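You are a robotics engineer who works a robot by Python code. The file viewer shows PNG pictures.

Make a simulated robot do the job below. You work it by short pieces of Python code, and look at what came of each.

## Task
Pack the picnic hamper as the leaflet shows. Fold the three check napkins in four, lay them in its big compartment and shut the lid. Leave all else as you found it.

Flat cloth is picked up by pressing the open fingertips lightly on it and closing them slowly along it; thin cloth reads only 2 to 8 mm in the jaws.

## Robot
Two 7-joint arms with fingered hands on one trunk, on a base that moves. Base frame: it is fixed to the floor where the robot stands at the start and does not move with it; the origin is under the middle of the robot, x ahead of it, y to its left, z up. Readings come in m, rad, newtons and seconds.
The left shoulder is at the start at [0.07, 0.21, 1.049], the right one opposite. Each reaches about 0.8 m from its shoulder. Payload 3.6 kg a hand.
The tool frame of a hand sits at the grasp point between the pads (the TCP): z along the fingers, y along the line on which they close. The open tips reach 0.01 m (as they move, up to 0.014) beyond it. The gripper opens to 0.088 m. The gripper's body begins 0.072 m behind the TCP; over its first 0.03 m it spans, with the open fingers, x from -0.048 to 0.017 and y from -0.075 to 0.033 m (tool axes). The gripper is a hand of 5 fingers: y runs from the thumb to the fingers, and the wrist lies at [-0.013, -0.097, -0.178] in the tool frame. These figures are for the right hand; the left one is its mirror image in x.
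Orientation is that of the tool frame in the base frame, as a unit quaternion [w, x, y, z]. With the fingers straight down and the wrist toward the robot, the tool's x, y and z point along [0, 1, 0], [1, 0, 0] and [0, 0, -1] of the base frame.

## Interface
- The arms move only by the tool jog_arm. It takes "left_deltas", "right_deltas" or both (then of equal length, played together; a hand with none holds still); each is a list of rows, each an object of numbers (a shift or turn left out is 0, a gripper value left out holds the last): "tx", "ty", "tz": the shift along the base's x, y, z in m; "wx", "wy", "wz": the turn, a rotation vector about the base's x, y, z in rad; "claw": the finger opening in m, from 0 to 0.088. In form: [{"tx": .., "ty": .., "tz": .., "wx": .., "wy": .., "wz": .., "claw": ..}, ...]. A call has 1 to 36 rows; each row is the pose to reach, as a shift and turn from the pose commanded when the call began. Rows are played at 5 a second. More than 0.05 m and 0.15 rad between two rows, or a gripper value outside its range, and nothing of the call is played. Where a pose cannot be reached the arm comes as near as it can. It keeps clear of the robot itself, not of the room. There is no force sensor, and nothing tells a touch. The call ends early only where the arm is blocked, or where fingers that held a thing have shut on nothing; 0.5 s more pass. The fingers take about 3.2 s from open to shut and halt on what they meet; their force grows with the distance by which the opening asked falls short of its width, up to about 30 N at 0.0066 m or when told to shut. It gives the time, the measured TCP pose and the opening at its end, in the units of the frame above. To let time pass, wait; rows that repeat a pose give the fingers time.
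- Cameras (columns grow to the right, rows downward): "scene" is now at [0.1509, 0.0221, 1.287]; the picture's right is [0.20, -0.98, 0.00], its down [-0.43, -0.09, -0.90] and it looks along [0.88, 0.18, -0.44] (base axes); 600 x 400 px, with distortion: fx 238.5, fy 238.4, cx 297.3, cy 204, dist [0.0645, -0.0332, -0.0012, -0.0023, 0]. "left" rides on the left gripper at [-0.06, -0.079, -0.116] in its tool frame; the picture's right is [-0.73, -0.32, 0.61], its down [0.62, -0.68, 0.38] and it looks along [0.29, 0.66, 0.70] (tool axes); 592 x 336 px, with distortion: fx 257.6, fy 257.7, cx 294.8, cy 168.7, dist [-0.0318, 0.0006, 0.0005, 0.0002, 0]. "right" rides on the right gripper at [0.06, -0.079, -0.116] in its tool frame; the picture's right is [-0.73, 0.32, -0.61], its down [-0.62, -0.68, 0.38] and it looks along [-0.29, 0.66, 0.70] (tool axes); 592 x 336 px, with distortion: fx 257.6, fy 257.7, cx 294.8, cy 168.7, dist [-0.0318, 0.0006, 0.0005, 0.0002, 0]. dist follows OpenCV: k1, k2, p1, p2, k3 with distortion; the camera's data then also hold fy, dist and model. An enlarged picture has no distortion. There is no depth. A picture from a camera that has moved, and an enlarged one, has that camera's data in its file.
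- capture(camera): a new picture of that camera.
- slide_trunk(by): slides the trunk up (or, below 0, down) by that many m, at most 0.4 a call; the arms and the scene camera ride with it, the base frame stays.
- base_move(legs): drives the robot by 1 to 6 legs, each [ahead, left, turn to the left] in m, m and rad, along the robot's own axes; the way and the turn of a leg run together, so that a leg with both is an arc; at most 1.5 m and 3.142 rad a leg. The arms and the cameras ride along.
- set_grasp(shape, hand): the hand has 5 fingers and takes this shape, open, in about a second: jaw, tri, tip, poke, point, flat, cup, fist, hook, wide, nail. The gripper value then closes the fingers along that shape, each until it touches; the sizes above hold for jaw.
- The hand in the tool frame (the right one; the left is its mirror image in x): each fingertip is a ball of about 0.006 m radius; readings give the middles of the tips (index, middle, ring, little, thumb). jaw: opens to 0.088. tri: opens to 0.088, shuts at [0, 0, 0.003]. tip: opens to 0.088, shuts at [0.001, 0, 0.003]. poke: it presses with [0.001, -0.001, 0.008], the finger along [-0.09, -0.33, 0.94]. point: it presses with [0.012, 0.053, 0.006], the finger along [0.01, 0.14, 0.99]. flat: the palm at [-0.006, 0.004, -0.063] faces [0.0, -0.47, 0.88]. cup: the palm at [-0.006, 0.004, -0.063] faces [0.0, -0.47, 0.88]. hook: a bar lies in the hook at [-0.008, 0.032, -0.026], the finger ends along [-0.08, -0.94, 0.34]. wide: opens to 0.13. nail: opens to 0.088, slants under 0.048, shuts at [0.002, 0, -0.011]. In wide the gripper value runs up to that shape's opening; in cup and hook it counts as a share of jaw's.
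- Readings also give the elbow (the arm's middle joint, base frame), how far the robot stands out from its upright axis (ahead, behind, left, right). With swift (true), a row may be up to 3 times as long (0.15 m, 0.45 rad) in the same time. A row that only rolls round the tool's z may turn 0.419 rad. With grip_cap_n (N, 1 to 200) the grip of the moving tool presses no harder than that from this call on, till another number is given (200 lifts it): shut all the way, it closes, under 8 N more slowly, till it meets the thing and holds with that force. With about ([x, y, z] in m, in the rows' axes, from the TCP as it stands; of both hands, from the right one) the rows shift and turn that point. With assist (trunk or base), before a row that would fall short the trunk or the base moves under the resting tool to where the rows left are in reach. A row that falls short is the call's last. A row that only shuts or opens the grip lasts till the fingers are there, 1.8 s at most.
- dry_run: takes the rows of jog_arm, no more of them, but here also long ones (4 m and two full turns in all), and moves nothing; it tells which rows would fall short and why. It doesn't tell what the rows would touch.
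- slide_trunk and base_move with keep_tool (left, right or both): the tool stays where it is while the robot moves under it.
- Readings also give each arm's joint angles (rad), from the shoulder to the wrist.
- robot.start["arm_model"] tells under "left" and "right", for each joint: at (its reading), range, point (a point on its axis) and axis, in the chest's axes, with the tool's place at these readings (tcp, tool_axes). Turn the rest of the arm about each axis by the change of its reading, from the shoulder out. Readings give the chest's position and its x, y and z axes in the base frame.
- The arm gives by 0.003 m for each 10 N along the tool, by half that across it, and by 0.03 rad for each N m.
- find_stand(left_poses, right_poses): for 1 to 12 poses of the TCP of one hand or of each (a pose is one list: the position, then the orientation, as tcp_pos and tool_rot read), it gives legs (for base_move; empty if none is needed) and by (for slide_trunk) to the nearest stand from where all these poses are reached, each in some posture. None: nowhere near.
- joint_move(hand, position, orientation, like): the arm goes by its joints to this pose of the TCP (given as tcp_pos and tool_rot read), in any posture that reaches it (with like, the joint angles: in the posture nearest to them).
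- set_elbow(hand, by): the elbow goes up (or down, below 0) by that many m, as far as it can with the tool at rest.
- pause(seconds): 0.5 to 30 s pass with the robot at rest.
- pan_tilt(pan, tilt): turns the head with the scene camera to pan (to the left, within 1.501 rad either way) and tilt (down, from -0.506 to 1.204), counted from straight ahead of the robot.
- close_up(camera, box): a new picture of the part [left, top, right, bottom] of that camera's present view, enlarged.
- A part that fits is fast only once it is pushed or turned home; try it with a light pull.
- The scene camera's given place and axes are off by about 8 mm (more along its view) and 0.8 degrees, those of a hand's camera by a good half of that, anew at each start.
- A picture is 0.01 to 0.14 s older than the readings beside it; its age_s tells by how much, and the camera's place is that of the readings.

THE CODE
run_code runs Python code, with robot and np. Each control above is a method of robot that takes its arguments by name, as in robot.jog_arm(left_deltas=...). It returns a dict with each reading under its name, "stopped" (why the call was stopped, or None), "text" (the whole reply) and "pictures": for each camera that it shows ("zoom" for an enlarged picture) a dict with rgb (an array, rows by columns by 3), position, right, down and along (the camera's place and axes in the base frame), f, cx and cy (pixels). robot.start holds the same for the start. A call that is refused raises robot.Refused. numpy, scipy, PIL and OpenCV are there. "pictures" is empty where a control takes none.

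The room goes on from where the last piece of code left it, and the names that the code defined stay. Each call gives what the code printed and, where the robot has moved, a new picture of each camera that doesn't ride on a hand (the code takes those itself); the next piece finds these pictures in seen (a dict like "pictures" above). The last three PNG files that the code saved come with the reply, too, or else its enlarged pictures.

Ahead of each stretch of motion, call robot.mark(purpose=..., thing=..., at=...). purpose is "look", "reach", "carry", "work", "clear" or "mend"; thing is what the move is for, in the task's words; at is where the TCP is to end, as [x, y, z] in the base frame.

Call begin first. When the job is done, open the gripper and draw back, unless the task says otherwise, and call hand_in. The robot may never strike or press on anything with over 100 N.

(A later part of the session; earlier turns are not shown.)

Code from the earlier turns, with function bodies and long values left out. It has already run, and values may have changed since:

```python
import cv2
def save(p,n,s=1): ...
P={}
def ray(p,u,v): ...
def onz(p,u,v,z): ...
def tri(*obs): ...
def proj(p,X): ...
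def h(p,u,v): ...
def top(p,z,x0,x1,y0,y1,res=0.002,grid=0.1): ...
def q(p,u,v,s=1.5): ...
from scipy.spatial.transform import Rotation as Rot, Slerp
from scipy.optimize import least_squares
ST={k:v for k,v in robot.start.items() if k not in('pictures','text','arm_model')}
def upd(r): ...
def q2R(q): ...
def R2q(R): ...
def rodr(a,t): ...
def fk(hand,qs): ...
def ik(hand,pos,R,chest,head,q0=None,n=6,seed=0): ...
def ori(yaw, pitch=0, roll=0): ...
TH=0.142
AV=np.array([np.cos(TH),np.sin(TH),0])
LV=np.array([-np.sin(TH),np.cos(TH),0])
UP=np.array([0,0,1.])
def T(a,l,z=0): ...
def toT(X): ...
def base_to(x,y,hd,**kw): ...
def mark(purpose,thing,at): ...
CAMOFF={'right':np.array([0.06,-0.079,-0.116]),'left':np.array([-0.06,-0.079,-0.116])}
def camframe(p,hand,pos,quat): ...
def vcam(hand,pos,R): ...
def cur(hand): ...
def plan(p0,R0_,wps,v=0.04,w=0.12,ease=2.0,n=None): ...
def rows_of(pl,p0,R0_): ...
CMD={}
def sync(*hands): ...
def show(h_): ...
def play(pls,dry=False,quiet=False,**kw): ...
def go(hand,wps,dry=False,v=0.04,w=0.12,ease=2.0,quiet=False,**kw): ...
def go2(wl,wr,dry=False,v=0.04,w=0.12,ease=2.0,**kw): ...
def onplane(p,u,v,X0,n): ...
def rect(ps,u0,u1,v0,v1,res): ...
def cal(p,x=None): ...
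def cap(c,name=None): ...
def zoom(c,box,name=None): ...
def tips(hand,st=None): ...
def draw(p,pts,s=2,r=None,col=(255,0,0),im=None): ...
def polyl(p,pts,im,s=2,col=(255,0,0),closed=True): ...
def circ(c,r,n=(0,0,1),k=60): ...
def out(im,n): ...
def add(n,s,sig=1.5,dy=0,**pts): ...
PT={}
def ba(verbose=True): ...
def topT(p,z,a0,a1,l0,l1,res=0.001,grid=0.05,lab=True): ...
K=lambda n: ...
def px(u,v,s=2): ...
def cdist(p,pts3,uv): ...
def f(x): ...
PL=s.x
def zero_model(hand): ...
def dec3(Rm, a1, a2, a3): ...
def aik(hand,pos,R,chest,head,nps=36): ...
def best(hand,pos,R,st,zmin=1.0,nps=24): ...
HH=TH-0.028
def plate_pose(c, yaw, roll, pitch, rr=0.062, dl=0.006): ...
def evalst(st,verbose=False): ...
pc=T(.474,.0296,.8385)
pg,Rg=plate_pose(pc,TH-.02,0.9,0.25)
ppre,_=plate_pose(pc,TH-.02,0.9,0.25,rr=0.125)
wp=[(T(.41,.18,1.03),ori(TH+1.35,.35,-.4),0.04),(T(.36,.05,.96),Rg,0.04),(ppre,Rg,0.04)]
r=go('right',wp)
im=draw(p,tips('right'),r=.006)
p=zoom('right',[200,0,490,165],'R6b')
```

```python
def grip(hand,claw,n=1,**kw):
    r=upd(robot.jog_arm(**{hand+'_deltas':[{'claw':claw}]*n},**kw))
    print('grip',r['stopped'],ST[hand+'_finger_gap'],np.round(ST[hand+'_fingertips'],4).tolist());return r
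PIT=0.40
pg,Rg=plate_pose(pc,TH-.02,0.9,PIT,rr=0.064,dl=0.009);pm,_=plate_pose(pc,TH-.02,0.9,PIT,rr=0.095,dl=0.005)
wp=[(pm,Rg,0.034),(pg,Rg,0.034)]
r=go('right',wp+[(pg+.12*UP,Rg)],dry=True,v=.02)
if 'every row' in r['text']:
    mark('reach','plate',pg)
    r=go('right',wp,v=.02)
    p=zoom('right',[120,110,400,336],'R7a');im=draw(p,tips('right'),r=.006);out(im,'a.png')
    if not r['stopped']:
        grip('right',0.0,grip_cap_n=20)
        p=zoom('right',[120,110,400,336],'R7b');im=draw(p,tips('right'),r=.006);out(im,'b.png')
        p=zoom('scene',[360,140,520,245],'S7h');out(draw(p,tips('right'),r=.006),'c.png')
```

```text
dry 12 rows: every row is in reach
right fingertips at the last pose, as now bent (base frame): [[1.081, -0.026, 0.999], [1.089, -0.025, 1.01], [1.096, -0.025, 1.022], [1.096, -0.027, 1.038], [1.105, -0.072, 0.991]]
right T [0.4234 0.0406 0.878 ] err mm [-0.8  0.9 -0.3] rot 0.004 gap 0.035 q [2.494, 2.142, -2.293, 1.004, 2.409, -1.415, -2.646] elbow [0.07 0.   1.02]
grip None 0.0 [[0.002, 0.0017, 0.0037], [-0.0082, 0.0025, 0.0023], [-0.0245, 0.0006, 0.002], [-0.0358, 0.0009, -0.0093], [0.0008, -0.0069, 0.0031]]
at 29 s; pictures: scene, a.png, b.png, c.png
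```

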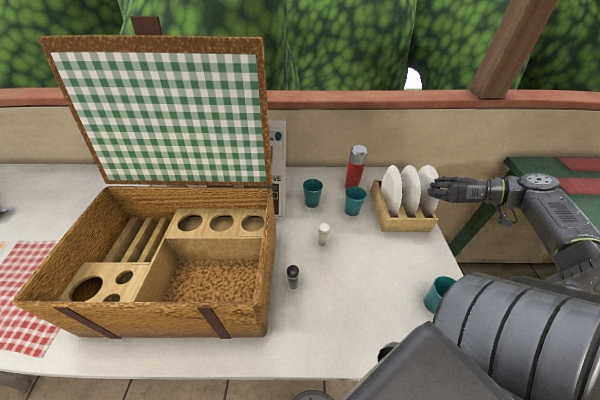

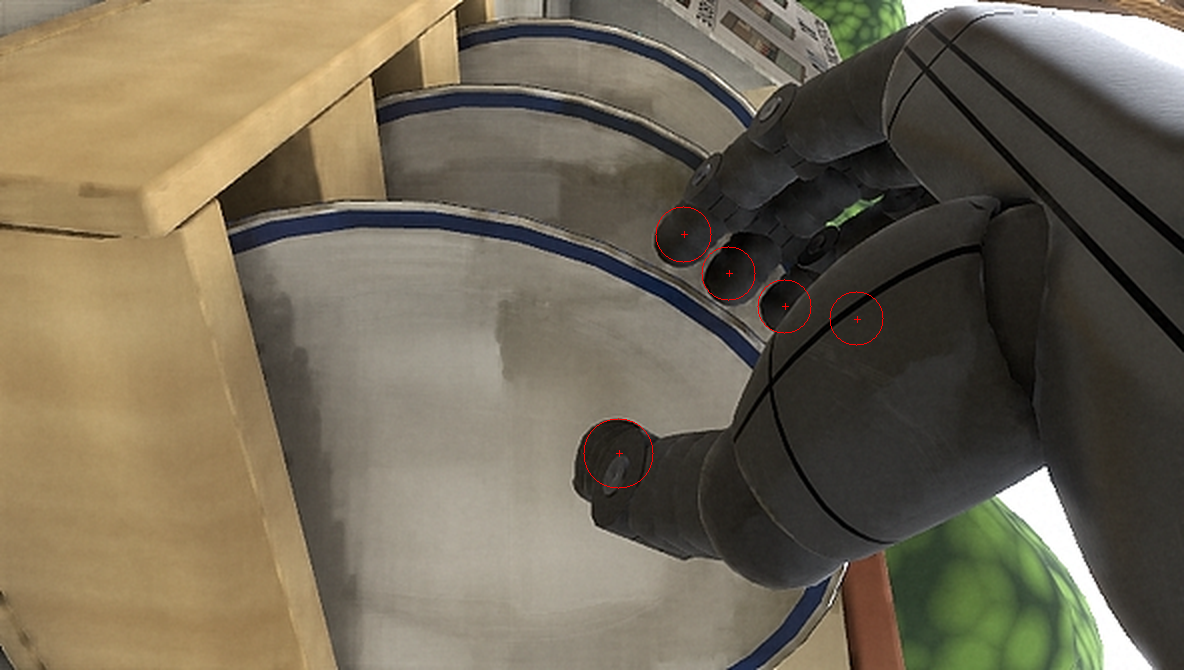

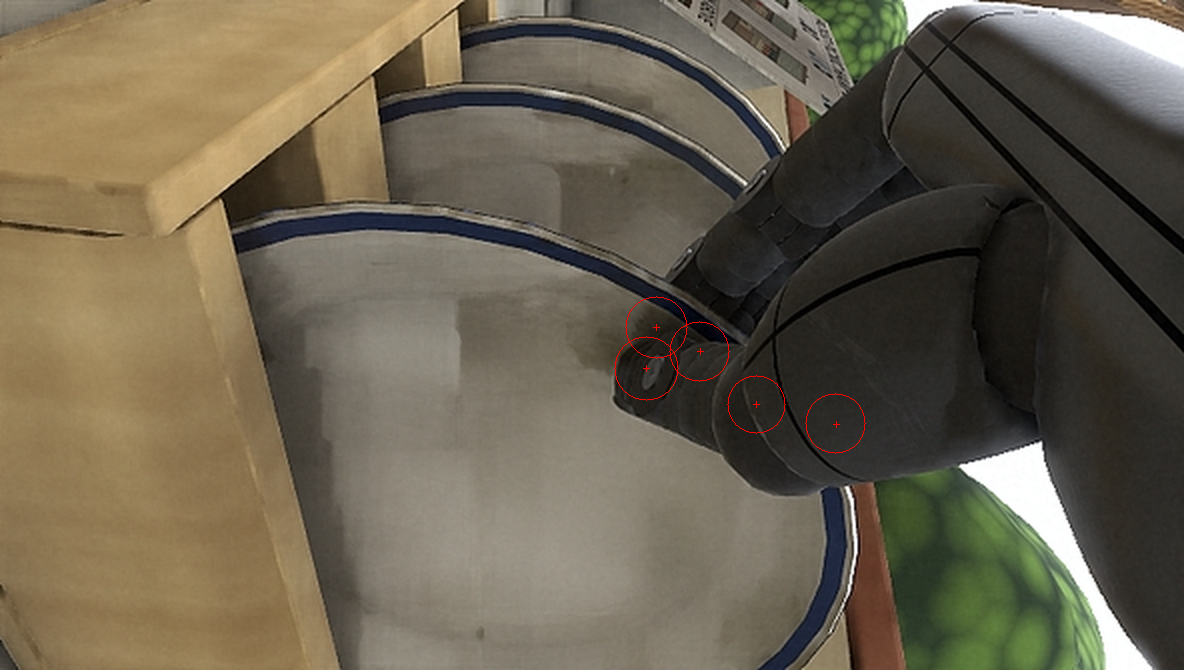

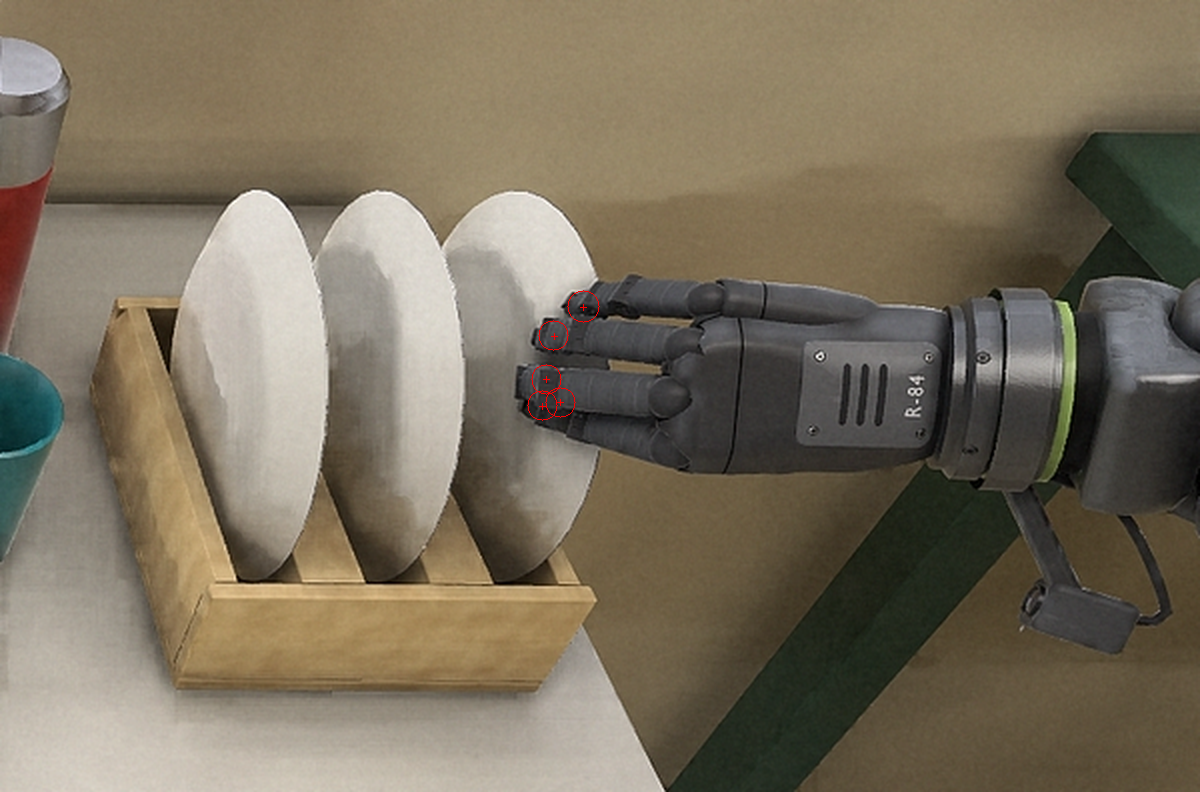

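```python
mark('carry','plate',pg+.10*UP)
r=go('right',[(pg+.10*UP,Rg)],v=.02);print(r['text'])
p=zoom('right',[100,90,400,336],'R8b');im=draw(p,tips('right'),r=.006);out(im,'a.png')
p=zoom('scene',[360,110,540,240],'S8h');out(draw(p,tips('right'),r=.006),'b.png')
```

```text
right T [0.424  0.0402 0.978 ] err mm [-0.2  0.6 -0.3] rot 0.003 gap 0.0 q [2.274, 2.101, -1.972, 1.189, 2.412, -1.415, -2.407] elbow [ 0.05 -0.02  1.06]
t: 31.5
left_tcp_pos: [0.3307, 0.7765, 1.3271]
left_tool_rot: [0.0, 0.402, 0.916, -0.001]
left_finger_gap: 0.0877
left_shape: jaw
left_fingertips: [[-0.0051, 0.0494, 0.0021], [0.0088, 0.0497, 0.004], [0.0228, 0.0505, 0.0], [0.036, 0.0477, -0.0168], [0.0, -0.0501, 0.0008]]
left_joint angles: [0.543, 2.492, -0.26, 1.52, 2.538, -1.358, -0.241]
left_elbow: [0.128, 0.493, 1.369]
right_tcp_pos: [1.093, -0.0502, 0.978]
right_tool_rot: [0.415, -0.14, 0.875, 0.206]
right_finger_gap: 0.0
right_shape: jaw
right_fingertips: [[0.0054, 0.0045, 0.0039], [-0.0107, 0.0019, 0.0032], [-0.022, -0.0022, -0.0004], [-0.0362, -0.0008, -0.0101], [0.0022, -0.006, 0.0018]]
right_joint angles: [2.274, 2.101, -1.972, 1.189, 2.412, -1.415, -2.407]
right_elbow: [0.735, -0.158, 1.055]
right joints allow a turn about the tool's z of: [2.443, -0.873]
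trunk travel left (down, up): [-0.686, 0.254]
robot x, y, heading: [0.4234, 0.2152, 0.743]
stands out: [0.38, 0.27, 0.53, 0.78]
chest position: [0.4224, 0.2165, 1.1493]
chest axes: [[0.736, 0.677, -0.0002], [-0.677, 0.736, 0.0008], [0.0007, -0.0004, 1.0]]
head pan, tilt: [-0.602, 0.799]
at 31 s; pictures: scene, a.png, b.png
```

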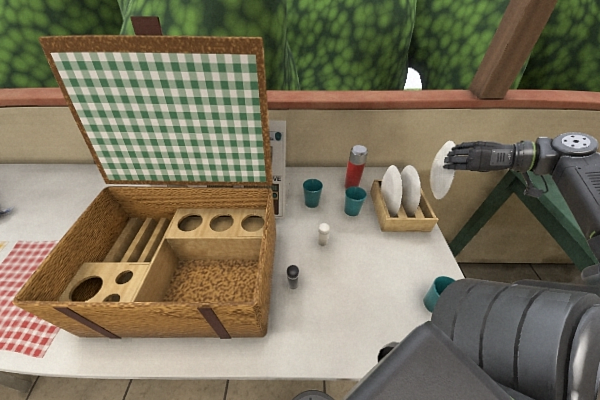

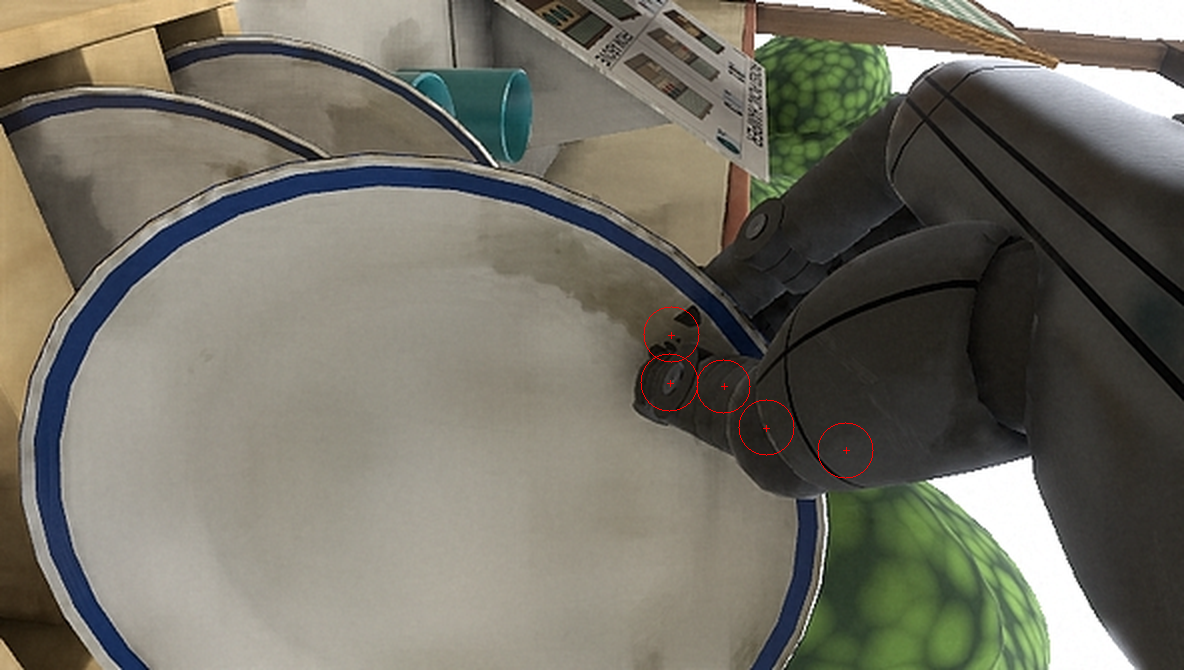

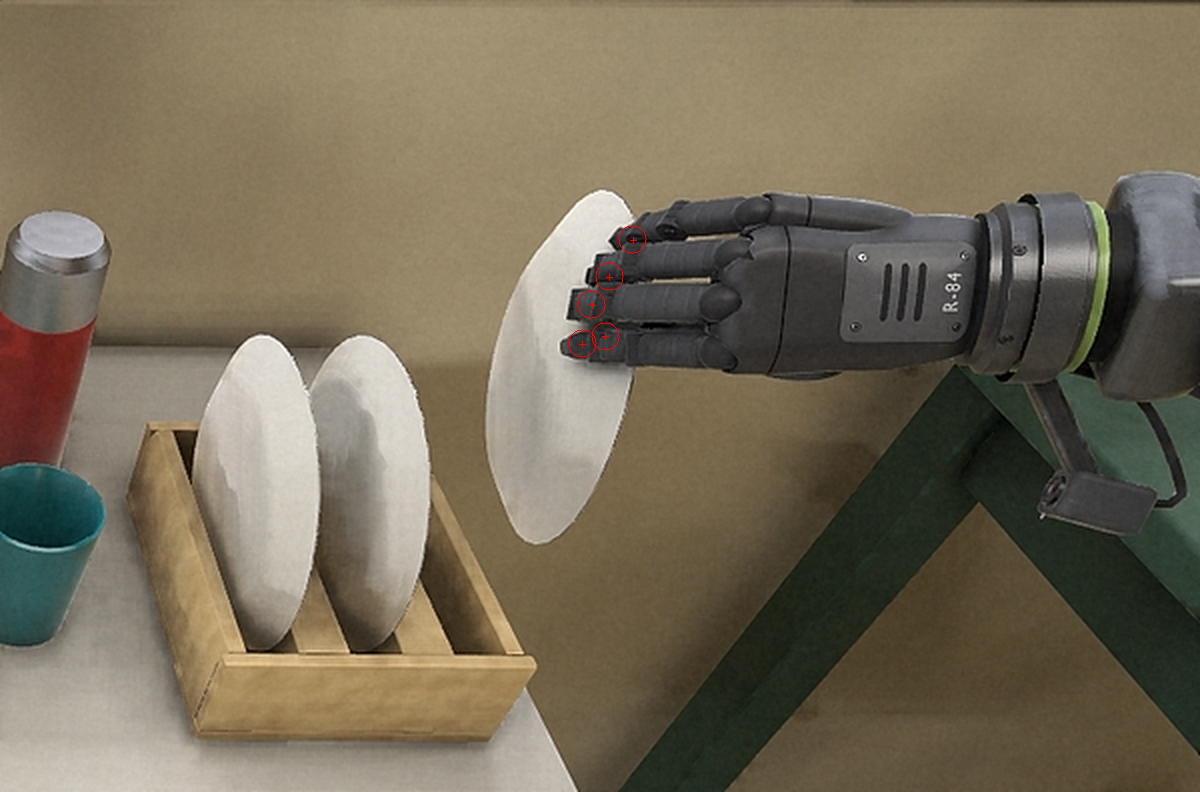

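```python
def fitcirc(obs,c0,n0,r,freeR=False):
    n0=np.array(n0,float);n0/=np.linalg.norm(n0);e1=np.cross(n0,[0.3,0.2,1]);e1/=np.linalg.norm(e1);e2=np.cross(n0,e1)
    def un(x):
        n=n0+x[3]*e1+x[4]*e2;return x[:3],n/np.linalg.norm(n),(x[5] if freeR else r)
    def f(x):
        c,n,rr=un(x);C=circ(c,rr,n,150)
        return np.concatenate([cdist(p,C,np.array([px(*u) for u in pts])) for p,pts in obs]+[[(x[5]-r)/0.01]])
    s=least_squares(f,np.r_[c0,0,0,r],x_scale=[.01,.01,.01,.1,.1,.01],loss='soft_l1');c,n,rr=un(s.x)
    print('c',toT(c),'n',np.array([n@AV,n@LV,n[2]]),'r',round(rr,4),'res',np.abs(s.fun).max().round(1));return c,n,rr
oR=(K('R8b'),[(22,440),(33,360),(76,292),(160,222),(263,170),(383,153),(520,170),(640,222),(720,283),(765,345),(828,520),(820,590),(775,665),(88,665),(42,580)])
oS=(K('S8h'),[(605,190),(630,215),(633,380),(617,440),(590,497),(560,535),(537,544)])
c,n,rr=fitcirc([oR,oS],pc+.1*UP,LV,.078,True)
pt,Rt=cur('right');print('in tool',Rt.inv().apply(c-pt),Rt.inv().apply(n))
im=draw(oR[0],[c]);polyl(oR[0],circ(c,rr,n),im);out(im,'a.png')
im=draw(oS[0],[c]);polyl(oS[0],circ(c,rr,n),im);polyl(oS[0],circ(c+n*.014,.052,n),im,col=(0,0,255));out(im,'b.png')
```

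```text
c [0.4586 0.018  0.9297] n [ 0.2609  0.9627 -0.0712] r 0.0798 res 2.8
in tool [ 0.0161 -0.0424  0.0445] [-0.0927  0.7989  0.5942]
at 31 s; pictures: a.png, b.png
```

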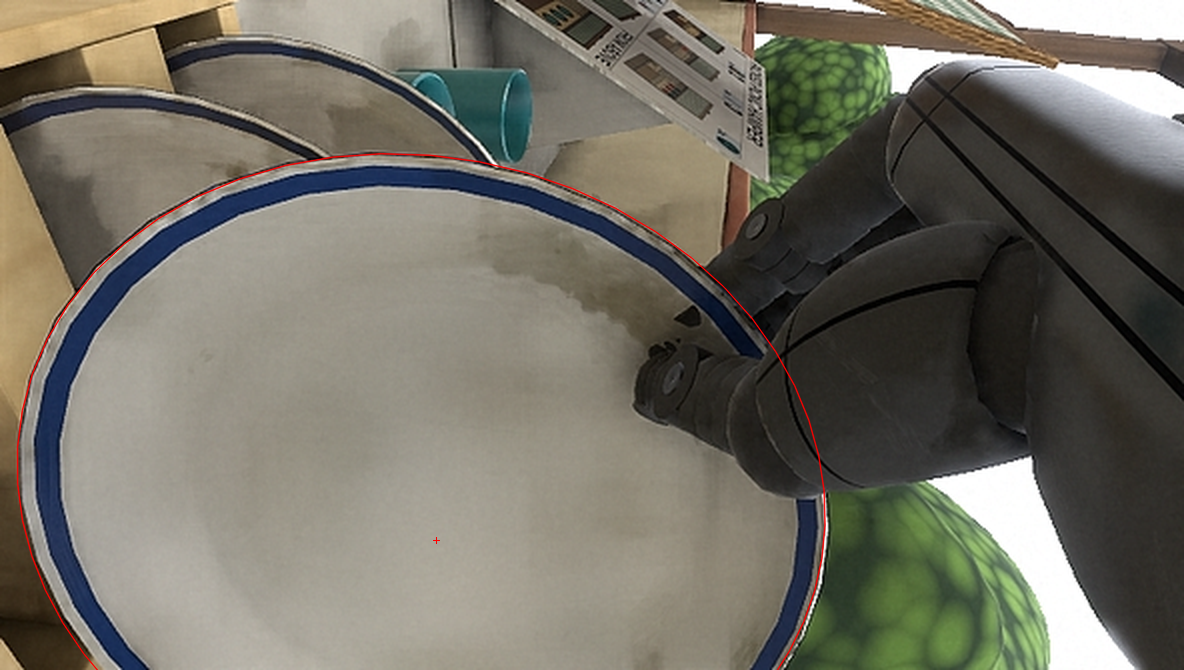

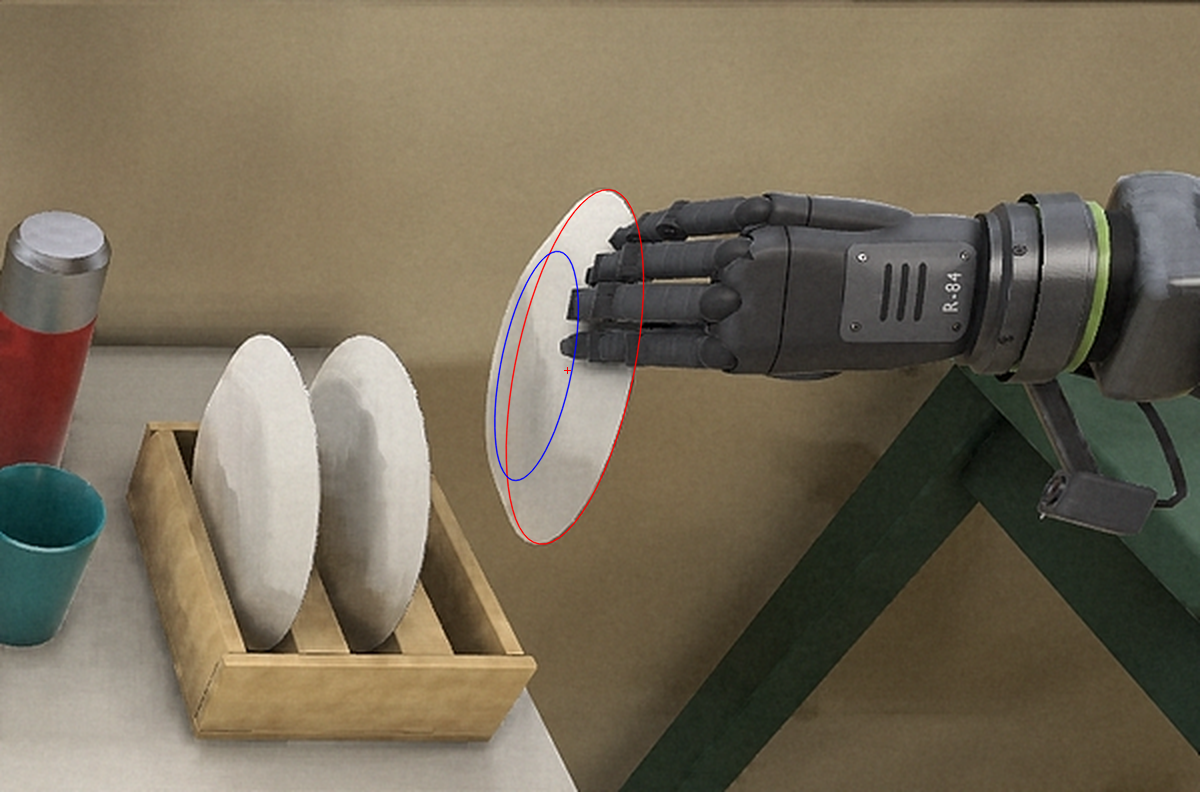

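```python
HA=np.array([np.cos(HH),np.sin(HH),0]);HL=np.array([-np.sin(HH),np.cos(HH),0])
def hold(c,n):
    pt,Rt=cur('right');return Rt.inv().apply(c-pt),Rt.inv().apply(n)
def plate_tool(H,c,n,roll):
    ct,nt=H;ut=-ct-nt*(-ct@nt);ut/=np.linalg.norm(ut)
    n=np.array(n)/np.linalg.norm(n);up=UP-n*(UP@n);up/=np.linalg.norm(up);u=Rot.from_rotvec(-roll*n).apply(up)
    R=Rot.from_matrix(np.stack([n,u,np.cross(n,u)],1)@np.stack([nt,ut,np.cross(nt,ut)],1).T)
    return c-R.apply(ct),R
H=hold(c,n)
SLOT=[T(.3135,.8647),T(.3125,.8252),T(.3115,.786)]
s0=SLOT[0]-0.004*HL
wp=[plate_tool(H,T(.43,.05,1.02),LV+.2*AV,.6),plate_tool(H,T(.33,.30,1.06),LV+.1*AV,.4),plate_tool(H,T(.30,.70,1.06),HL,.1),plate_tool(H,s0+1.045*UP,HL,0.0),plate_tool(H,s0+0.97*UP,HL,0.0)]
fin=plate_tool(H,s0+0.845*UP,HL,0.0)
r=go('right',wp+[fin],dry=True)
for p_,R_ in wp+[fin]:
    o=aik('right',p_,R_,np.array(ST['chest position']),ST['robot x, y, heading'][2])
    print(toT(p_),'cam',toT(p_+R_.apply(CAMOFF['right'])),'wrist',toT(p_+R_.apply([-.013,-.097,-.178])),round(o[0][0],2) if o else None,toT(o[0][2]) if o else None)
```

```text
dry 31 rows: every row is in reach
right fingertips at the last pose, as now bent (base frame): [[0.859, 0.76, 0.905], [0.875, 0.762, 0.909], [0.887, 0.759, 0.912], [0.899, 0.757, 0.924], [0.866, 0.752, 0.902]]
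[0.3969 0.0657 1.0719] cam [ 0.3054 -0.0563  1.0668] wrist [ 0.3184 -0.1043  1.1507] 0.09 [ 0.0371 -0.0354  1.1938]
[0.3065 0.3113 1.1179] cam [0.2276 0.1809 1.126 ] wrist [0.2614 0.1328 1.2038] 0.3 [ 0.0188 -0.0172  1.2696]
[0.294  0.7091 1.1226] cam [0.2299 0.5732 1.1497] wrist [0.2883 0.5271 1.2126] 0.7 [0.2745 0.2349 1.2132]
[0.3136 0.8696 1.1079] cam [0.2526 0.7336 1.1409] wrist [0.317  0.6874 1.1976] 0.62 [0.247  0.4042 1.1751]
[0.3136 0.8696 1.0329] cam [0.2526 0.7336 1.0659] wrist [0.317  0.6874 1.1226] 0.62 [0.2484 0.4032 1.135 ]
[0.3136 0.8696 0.9079] cam [0.2526 0.7336 0.9409] wrist [0.317  0.6874 0.9976] 0.55 [0.2281 0.4175 1.0675]
at 31 s; pictures: scene
```

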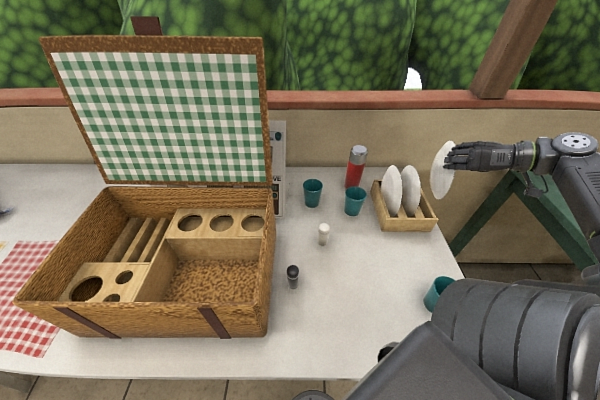

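```python
mark('carry','plate',fin[0])
r=go('right',wp,v=.035,w=.1)
def predict(H):
    pt,Rt=cur('right');return pt+Rt.apply(H[0]),Rt.apply(H[1])
def slots_overlay(p,im):
    for s in SLOT:
        polyl(p,[s+.826*UP+HA*a+HL*b for a,b in((-.082,-.0115),(.082,-.0115),(.082,.0115),(-.082,.0115))],im,col=(0,255,0))
c,n=predict(H)
p=zoom('right',[60,70,400,336],'R9b');im=draw(p,[c]);polyl(p,circ(c,.08,n),im);slots_overlay(p,im);out(im,'a.png')
p=zoom('scene',[50,120,250,290],'S9h');im=draw(p,[c]);polyl(p,circ(c,.08,n),im);slots_overlay(p,im);out(im,'b.png')
```

```text
right T [0.3133 0.8705 1.0336] err mm [-0.5  0.9  0.7] rot 0.009 gap 0.0 q [1.382, 0.225, -1.3, 1.094, 1.583, -0.431, -0.555] elbow [0.25 0.4  1.1 ]
at 39 s; pictures: scene, a.png, b.png
```

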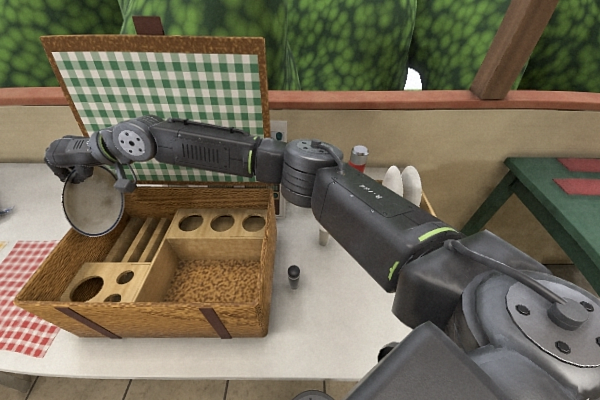

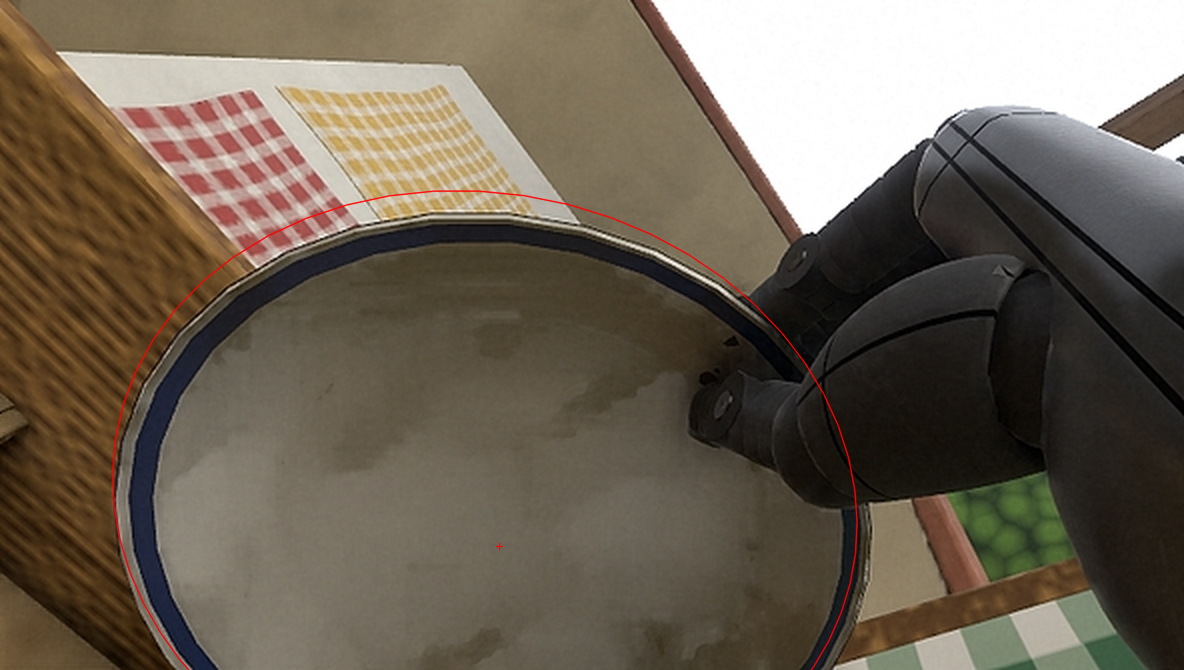

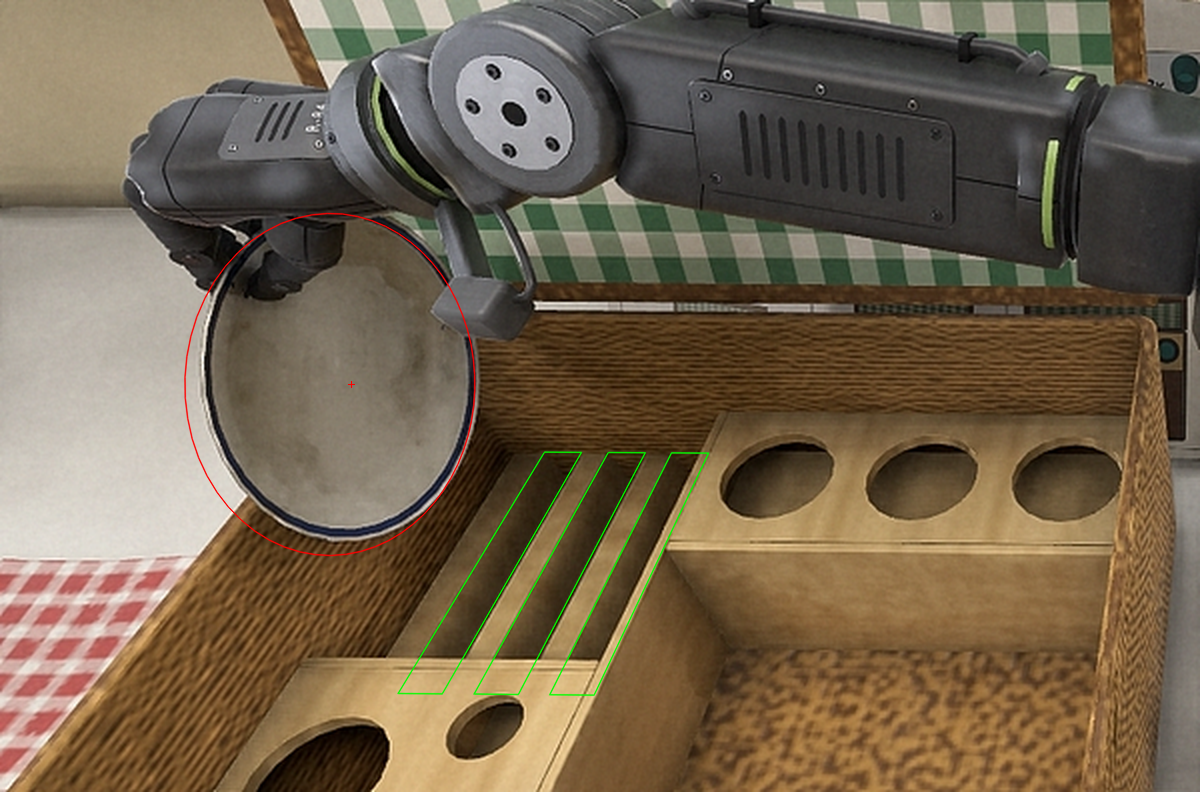

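```python
def bluepts(p,c,n,tol=0.018):
    a=cv2.GaussianBlur(p['rgb'],(3,3),0).astype(float);m=(a[...,2]>a[...,0]*1.22+4)&(a[...,2]>a[...,1]*1.1+2)
    v,u=np.nonzero(m)
    d=p['along']+((u-p['cx'])/p['f'])[:,None]*p['right']+((v-p['cy'])/p['f'])[:,None]*p['down']
    t=((c-p['position'])@n)/(d@n);X=p['position']+d*t[:,None];k=np.abs(np.linalg.norm(X-c,axis=1)-.075)<tol
    return d[k],np.stack([u[k],v[k]],1)
def ringfit(ps,c0,n0,rb=0.0752,dn=0.0005,tol=0.015):
    c,n=np.array(c0),np.array(n0)/np.linalg.norm(n0)
    for it in range(2):
        D=[bluepts(p,c,n,tol if it==0 else 0.006)[0] for p in ps];e1=np.cross(n,[.3,.2,1]);e1/=np.linalg.norm(e1);e2=np.cross(n,e1)
        def un(x):
            m=n+x[3]*e1+x[4]*e2;return c+x[:3],m/np.linalg.norm(m)
        def f(x):
            cc,m=un(x);cc=cc+m*dn;res=[]
            for p,d in zip(ps,D):
                t=((cc-p['position'])@m)/(d@m);X=p['position']+d*t[:,None];res.append((np.linalg.norm(X-cc,axis=1)-rb)*1000/np.sqrt(len(d)/200))
            return np.concatenate(res)
        s=least_squares(f,np.zeros(5),x_scale=[.01,.01,.01,.1,.1],loss='soft_l1');c,n=un(s.x)
    print('ring c',toT(c),'n',np.array([n@HA,n@HL,n[2]]),[len(d) for d in D],'rms',np.sqrt((s.fun**2).mean()).round(2));return c,n
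# ring radius from the earlier fit
c8,n8=np.array(P['R8b']['st']['right_tcp_pos'])+q2R(P['R8b']['st']['right_tool_rot']).apply(H[0]),q2R(P['R8b']['st']['right_tool_rot']).apply(H[1])
d,_=bluepts(K('R8b'),c8,n8,.008);p=K('R8b');X=p['position']+d*(((c8-p['position'])@n8)/(d@n8))[:,None];RB=np.median(np.linalg.norm(X-c8,axis=1));print(RB)
c,n=ringfit([K('R9b'),K('S9h')],c,n,RB,0)
for nm,fn in(('R9b','a.png'),('S9h','b.png')):
    p=K(nm);im=draw(p,[c]);polyl(p,circ(c,.08,n),im);out(im,fn)
H=hold(c,n);print(H)
```

```text
0.07531299664407731
ring c [0.3177 0.8584 0.9735] n [-0.0352  0.9994 -0.0034] [2368, 281] rms 0.37
(array([ 0.0112, -0.0441,  0.0413]), array([-0.0533,  0.8081,  0.5866]))
at 39 s; pictures: a.png, b.png
```

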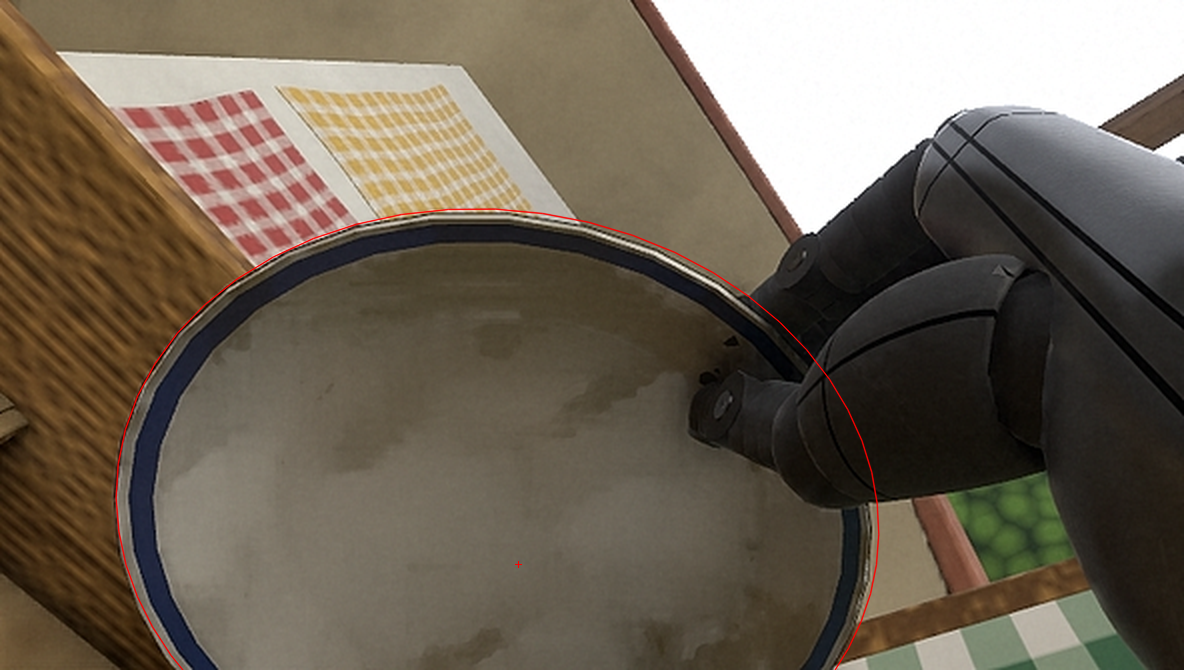

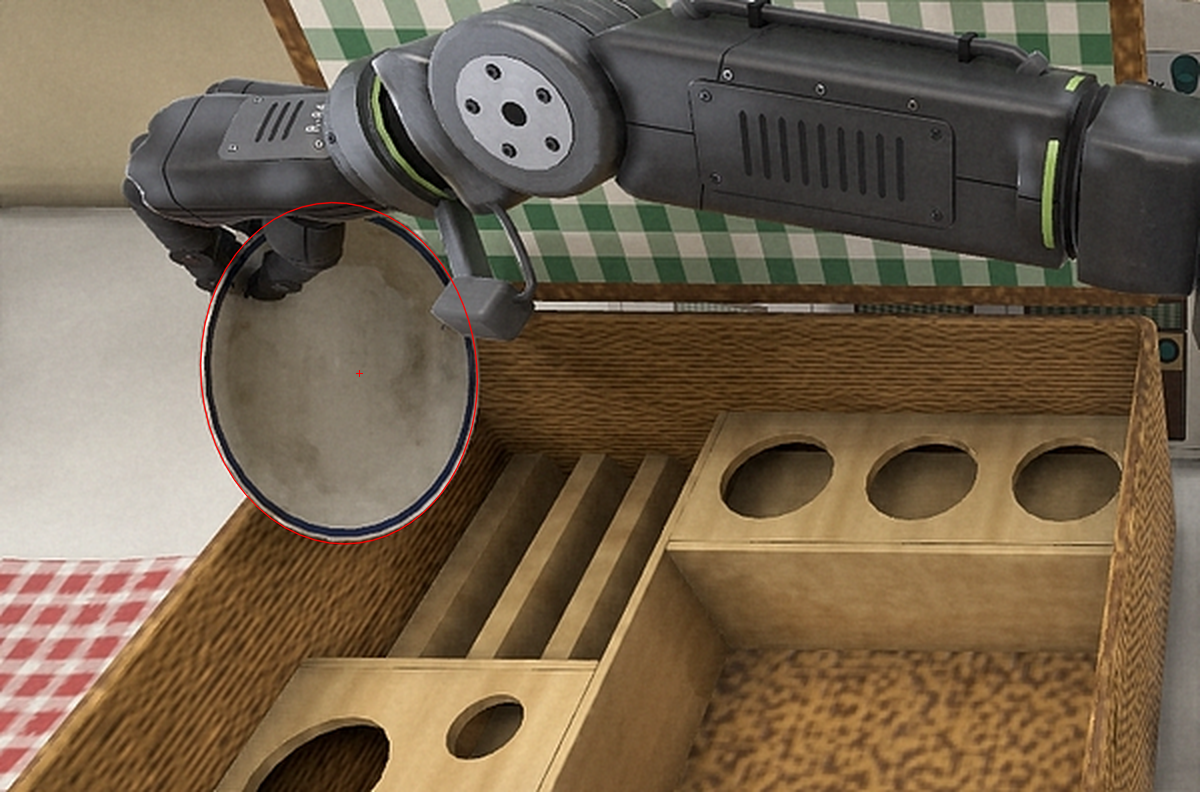

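```python
print('floor',toT(onplane(K('S3a'),*px(401,442),PT['tj'],HA)),toT(onplane(K('S3a'),*px(401,442),PT['tj'],HL)),toT(onplane(K('L3a'),*px(945,165),PT['tj'],HA)))
# the arm stands ~1 mm / 0.009 rad off its aim: work from the measured pose
sync('right')
s=SLOT[0]
wp=[plate_tool(H,s-.003*HL+.925*UP,HL,0.0),plate_tool(H,s-.003*HL+.90*UP,HL,0.0),plate_tool(H,s-.0065*HL+.868*UP,HL,0.0)]
r=go('right',wp,v=.02)
c,n=predict(H)
p1=zoom('right',[60,70,400,336],'R10b');p2=zoom('scene',[50,150,250,300],'S10h')
c,n=ringfit([p1,p2],c,n,RB,0)
for p,fn in((p1,'a.png'),(p2,'b.png')):
    im=draw(p,[c]);polyl(p,circ(c,.08,n),im);out(im,fn)
```

```text
floor [0.2933 0.749  0.7636] [0.2926 0.7483 0.7647] [0.2863 0.4995 0.7605]
right T [0.3133 0.8699 0.9274] err mm [-0.3 -0.3 -0.9] rot 0.007 gap 0.0 q [1.159, 0.164, -1.22, 0.967, 1.703, -0.351, -0.838] elbow [0.22 0.41 1.04]
ring c [0.3128 0.8598 0.8658] n [0.0042 0.9999 0.0141] [711, 0] rms 0.36
at 41 s; pictures: scene, a.png, b.png
```

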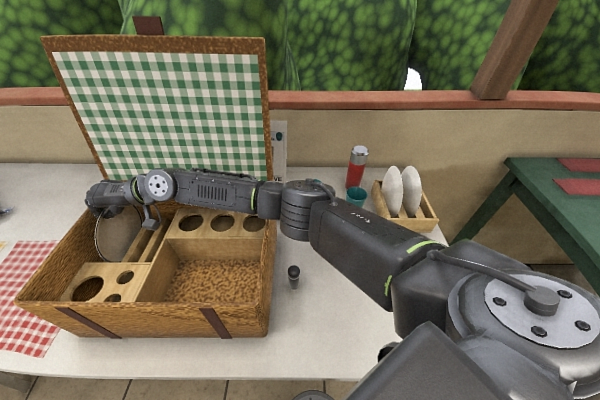

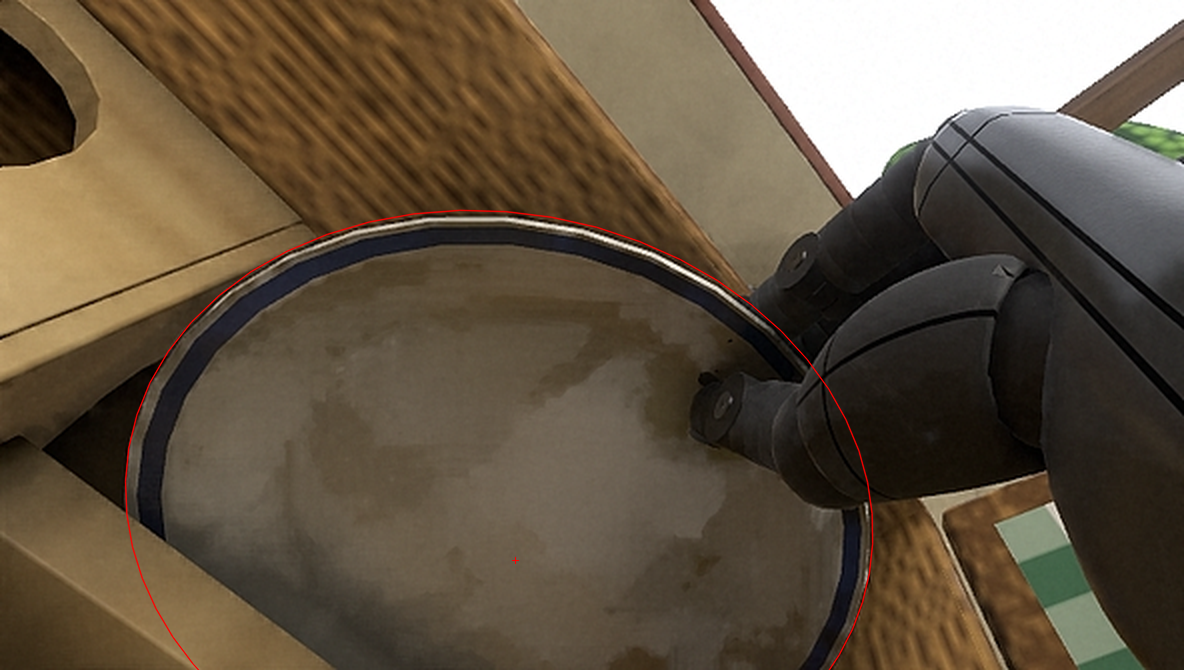

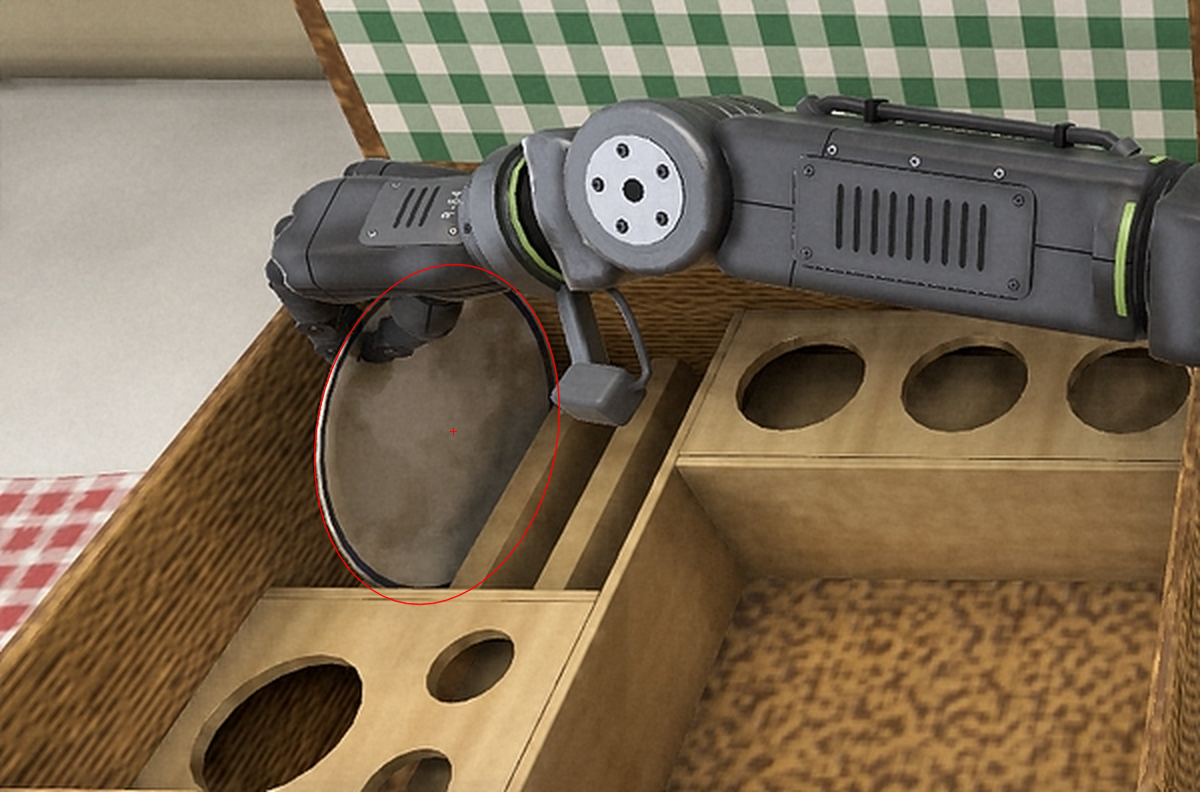

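```python
p0,R0c=CMD['right']
r=go('right',[(p0-.021*UP-.001*HL,R0c)],v=.012)
mark('clear','plate',p0+.05*UP)
grip('right',0.024)
p=zoom('scene',[50,150,250,300]);save(p,'a.png',2)
p0,R0c=CMD['right']
pc=T(.474,.0798,.8385)
pg,Rg=plate_pose(pc,TH-.02,0.9,PIT,rr=0.063,dl=0.0085);pm,_=plate_pose(pc,TH-.02,0.9,PIT,rr=0.10,dl=0.003);ppre,_=plate_pose(pc,TH-.02,0.9,PIT,rr=0.13,dl=0.0)
wp=[(p0+.035*UP-.008*HL,R0c,.024,.02),(p0+.09*UP-.06*HL,R0c,.034),(T(.30,.5,1.03),ori(TH+1.55,.55,-.3),.034),(T(.35,.17,.99),ori(TH+1.55,.42,-.8),.034),(ppre,Rg,.034),(pm,Rg,.034,.025),(pg,Rg,.034,.02)]
r=go('right',wp,dry=True)
```

```text
right T [0.3135 0.8695 0.9071] err mm [-0.2  0.3 -0.2] rot 0.004 gap 0.0 q [1.108, 0.138, -1.169, 0.923, 1.738, -0.358, -0.949] elbow [0.21 0.41 1.02]
grip None 0.0241 [[0.0057, 0.0182, 0.0034], [-0.0091, 0.018, 0.0028], [-0.0228, 0.0189, 0.0], [-0.0344, 0.0203, -0.0104], [0.0003, -0.0198, 0.0026]]
dry 29 rows: every row is in reach
right fingertips at the last pose, as now bent (base frame): [[1.078, 0.015, 0.876], [1.087, 0.016, 0.887], [1.093, 0.017, 0.899], [1.093, 0.014, 0.915], [1.097, -0.017, 0.87]]
at 44 s; pictures: scene, a.png
```

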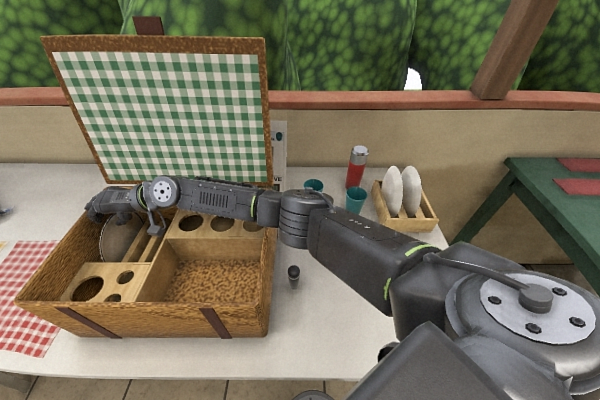

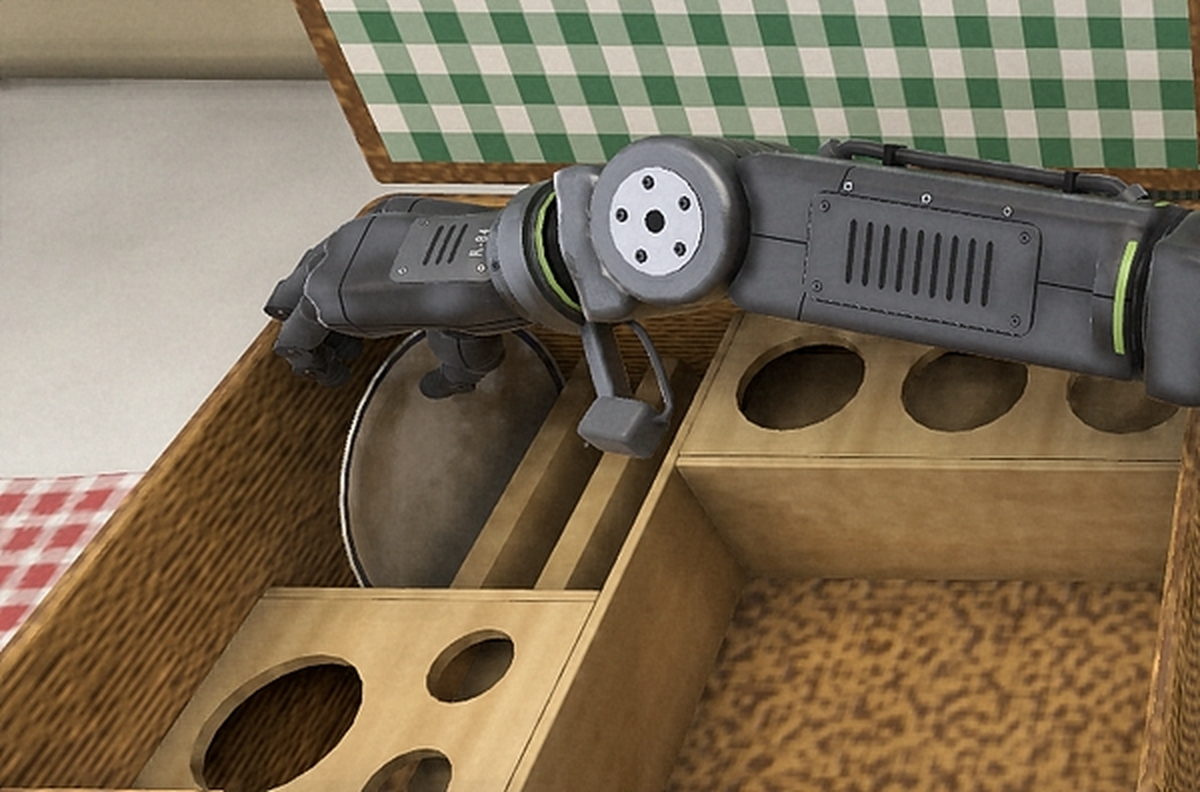

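```python
wp[0]=(p0+.033*UP-.019*HL,R0c,.024,.02)
mark('reach','plate',pg)
r=go('right',wp)
if not r['stopped']:
    p=zoom('right',[120,110,400,336]);save(p,'a.png',2)
    grip('right',0.0)
    mark('carry','plate',pg+.1*UP)
    r=go('right',[(pg+.10*UP,Rg)],v=.02)
    c,n=predict(H)
    p1=zoom('right',[60,70,400,336]);p2=zoom('scene',[340,110,520,240])
    c,n=ringfit([p1],c,n,RB,0)
    for p,fn in((p1,'b.png'),(p2,'c.png')):
        im=draw(p,[c]);polyl(p,circ(c,.08,n),im);out(im,fn)
    print(hold(c,n))
```

```text
right T [0.4249 0.0891 0.877 ] err mm [ 0.1 -0.2 -0.7] rot 0.007 gap 0.0337 q [2.44, 2.182, -2.32, 1.225, 2.414, -1.251, -2.574] elbow [ 0.05 -0.    1.02]
grip None 0.0 [[0.0102, 0.0034, 0.0021], [-0.0092, 0.0027, 0.0042], [-0.0228, 0.0011, 0.0], [-0.0365, 0.0007, -0.0096], [0.0006, -0.0056, 0.0026]]
right T [0.4249 0.0893 0.977 ] err mm [ 0.1 -0.  -0.7] rot 0.008 gap 0.0 q [2.272, 2.142, -2.011, 1.393, 2.389, -1.272, -2.321] elbow [ 0.04 -0.02  1.05]
ring c [0.4548 0.0689 0.9281] n [0.3109 0.9503 0.0165] [5548] rms 0.22
(array([ 0.0192, -0.0396,  0.042 ]), array([-0.214 ,  0.7759,  0.5934]))
at 55 s; pictures: scene, a.png, b.png, c.png
```

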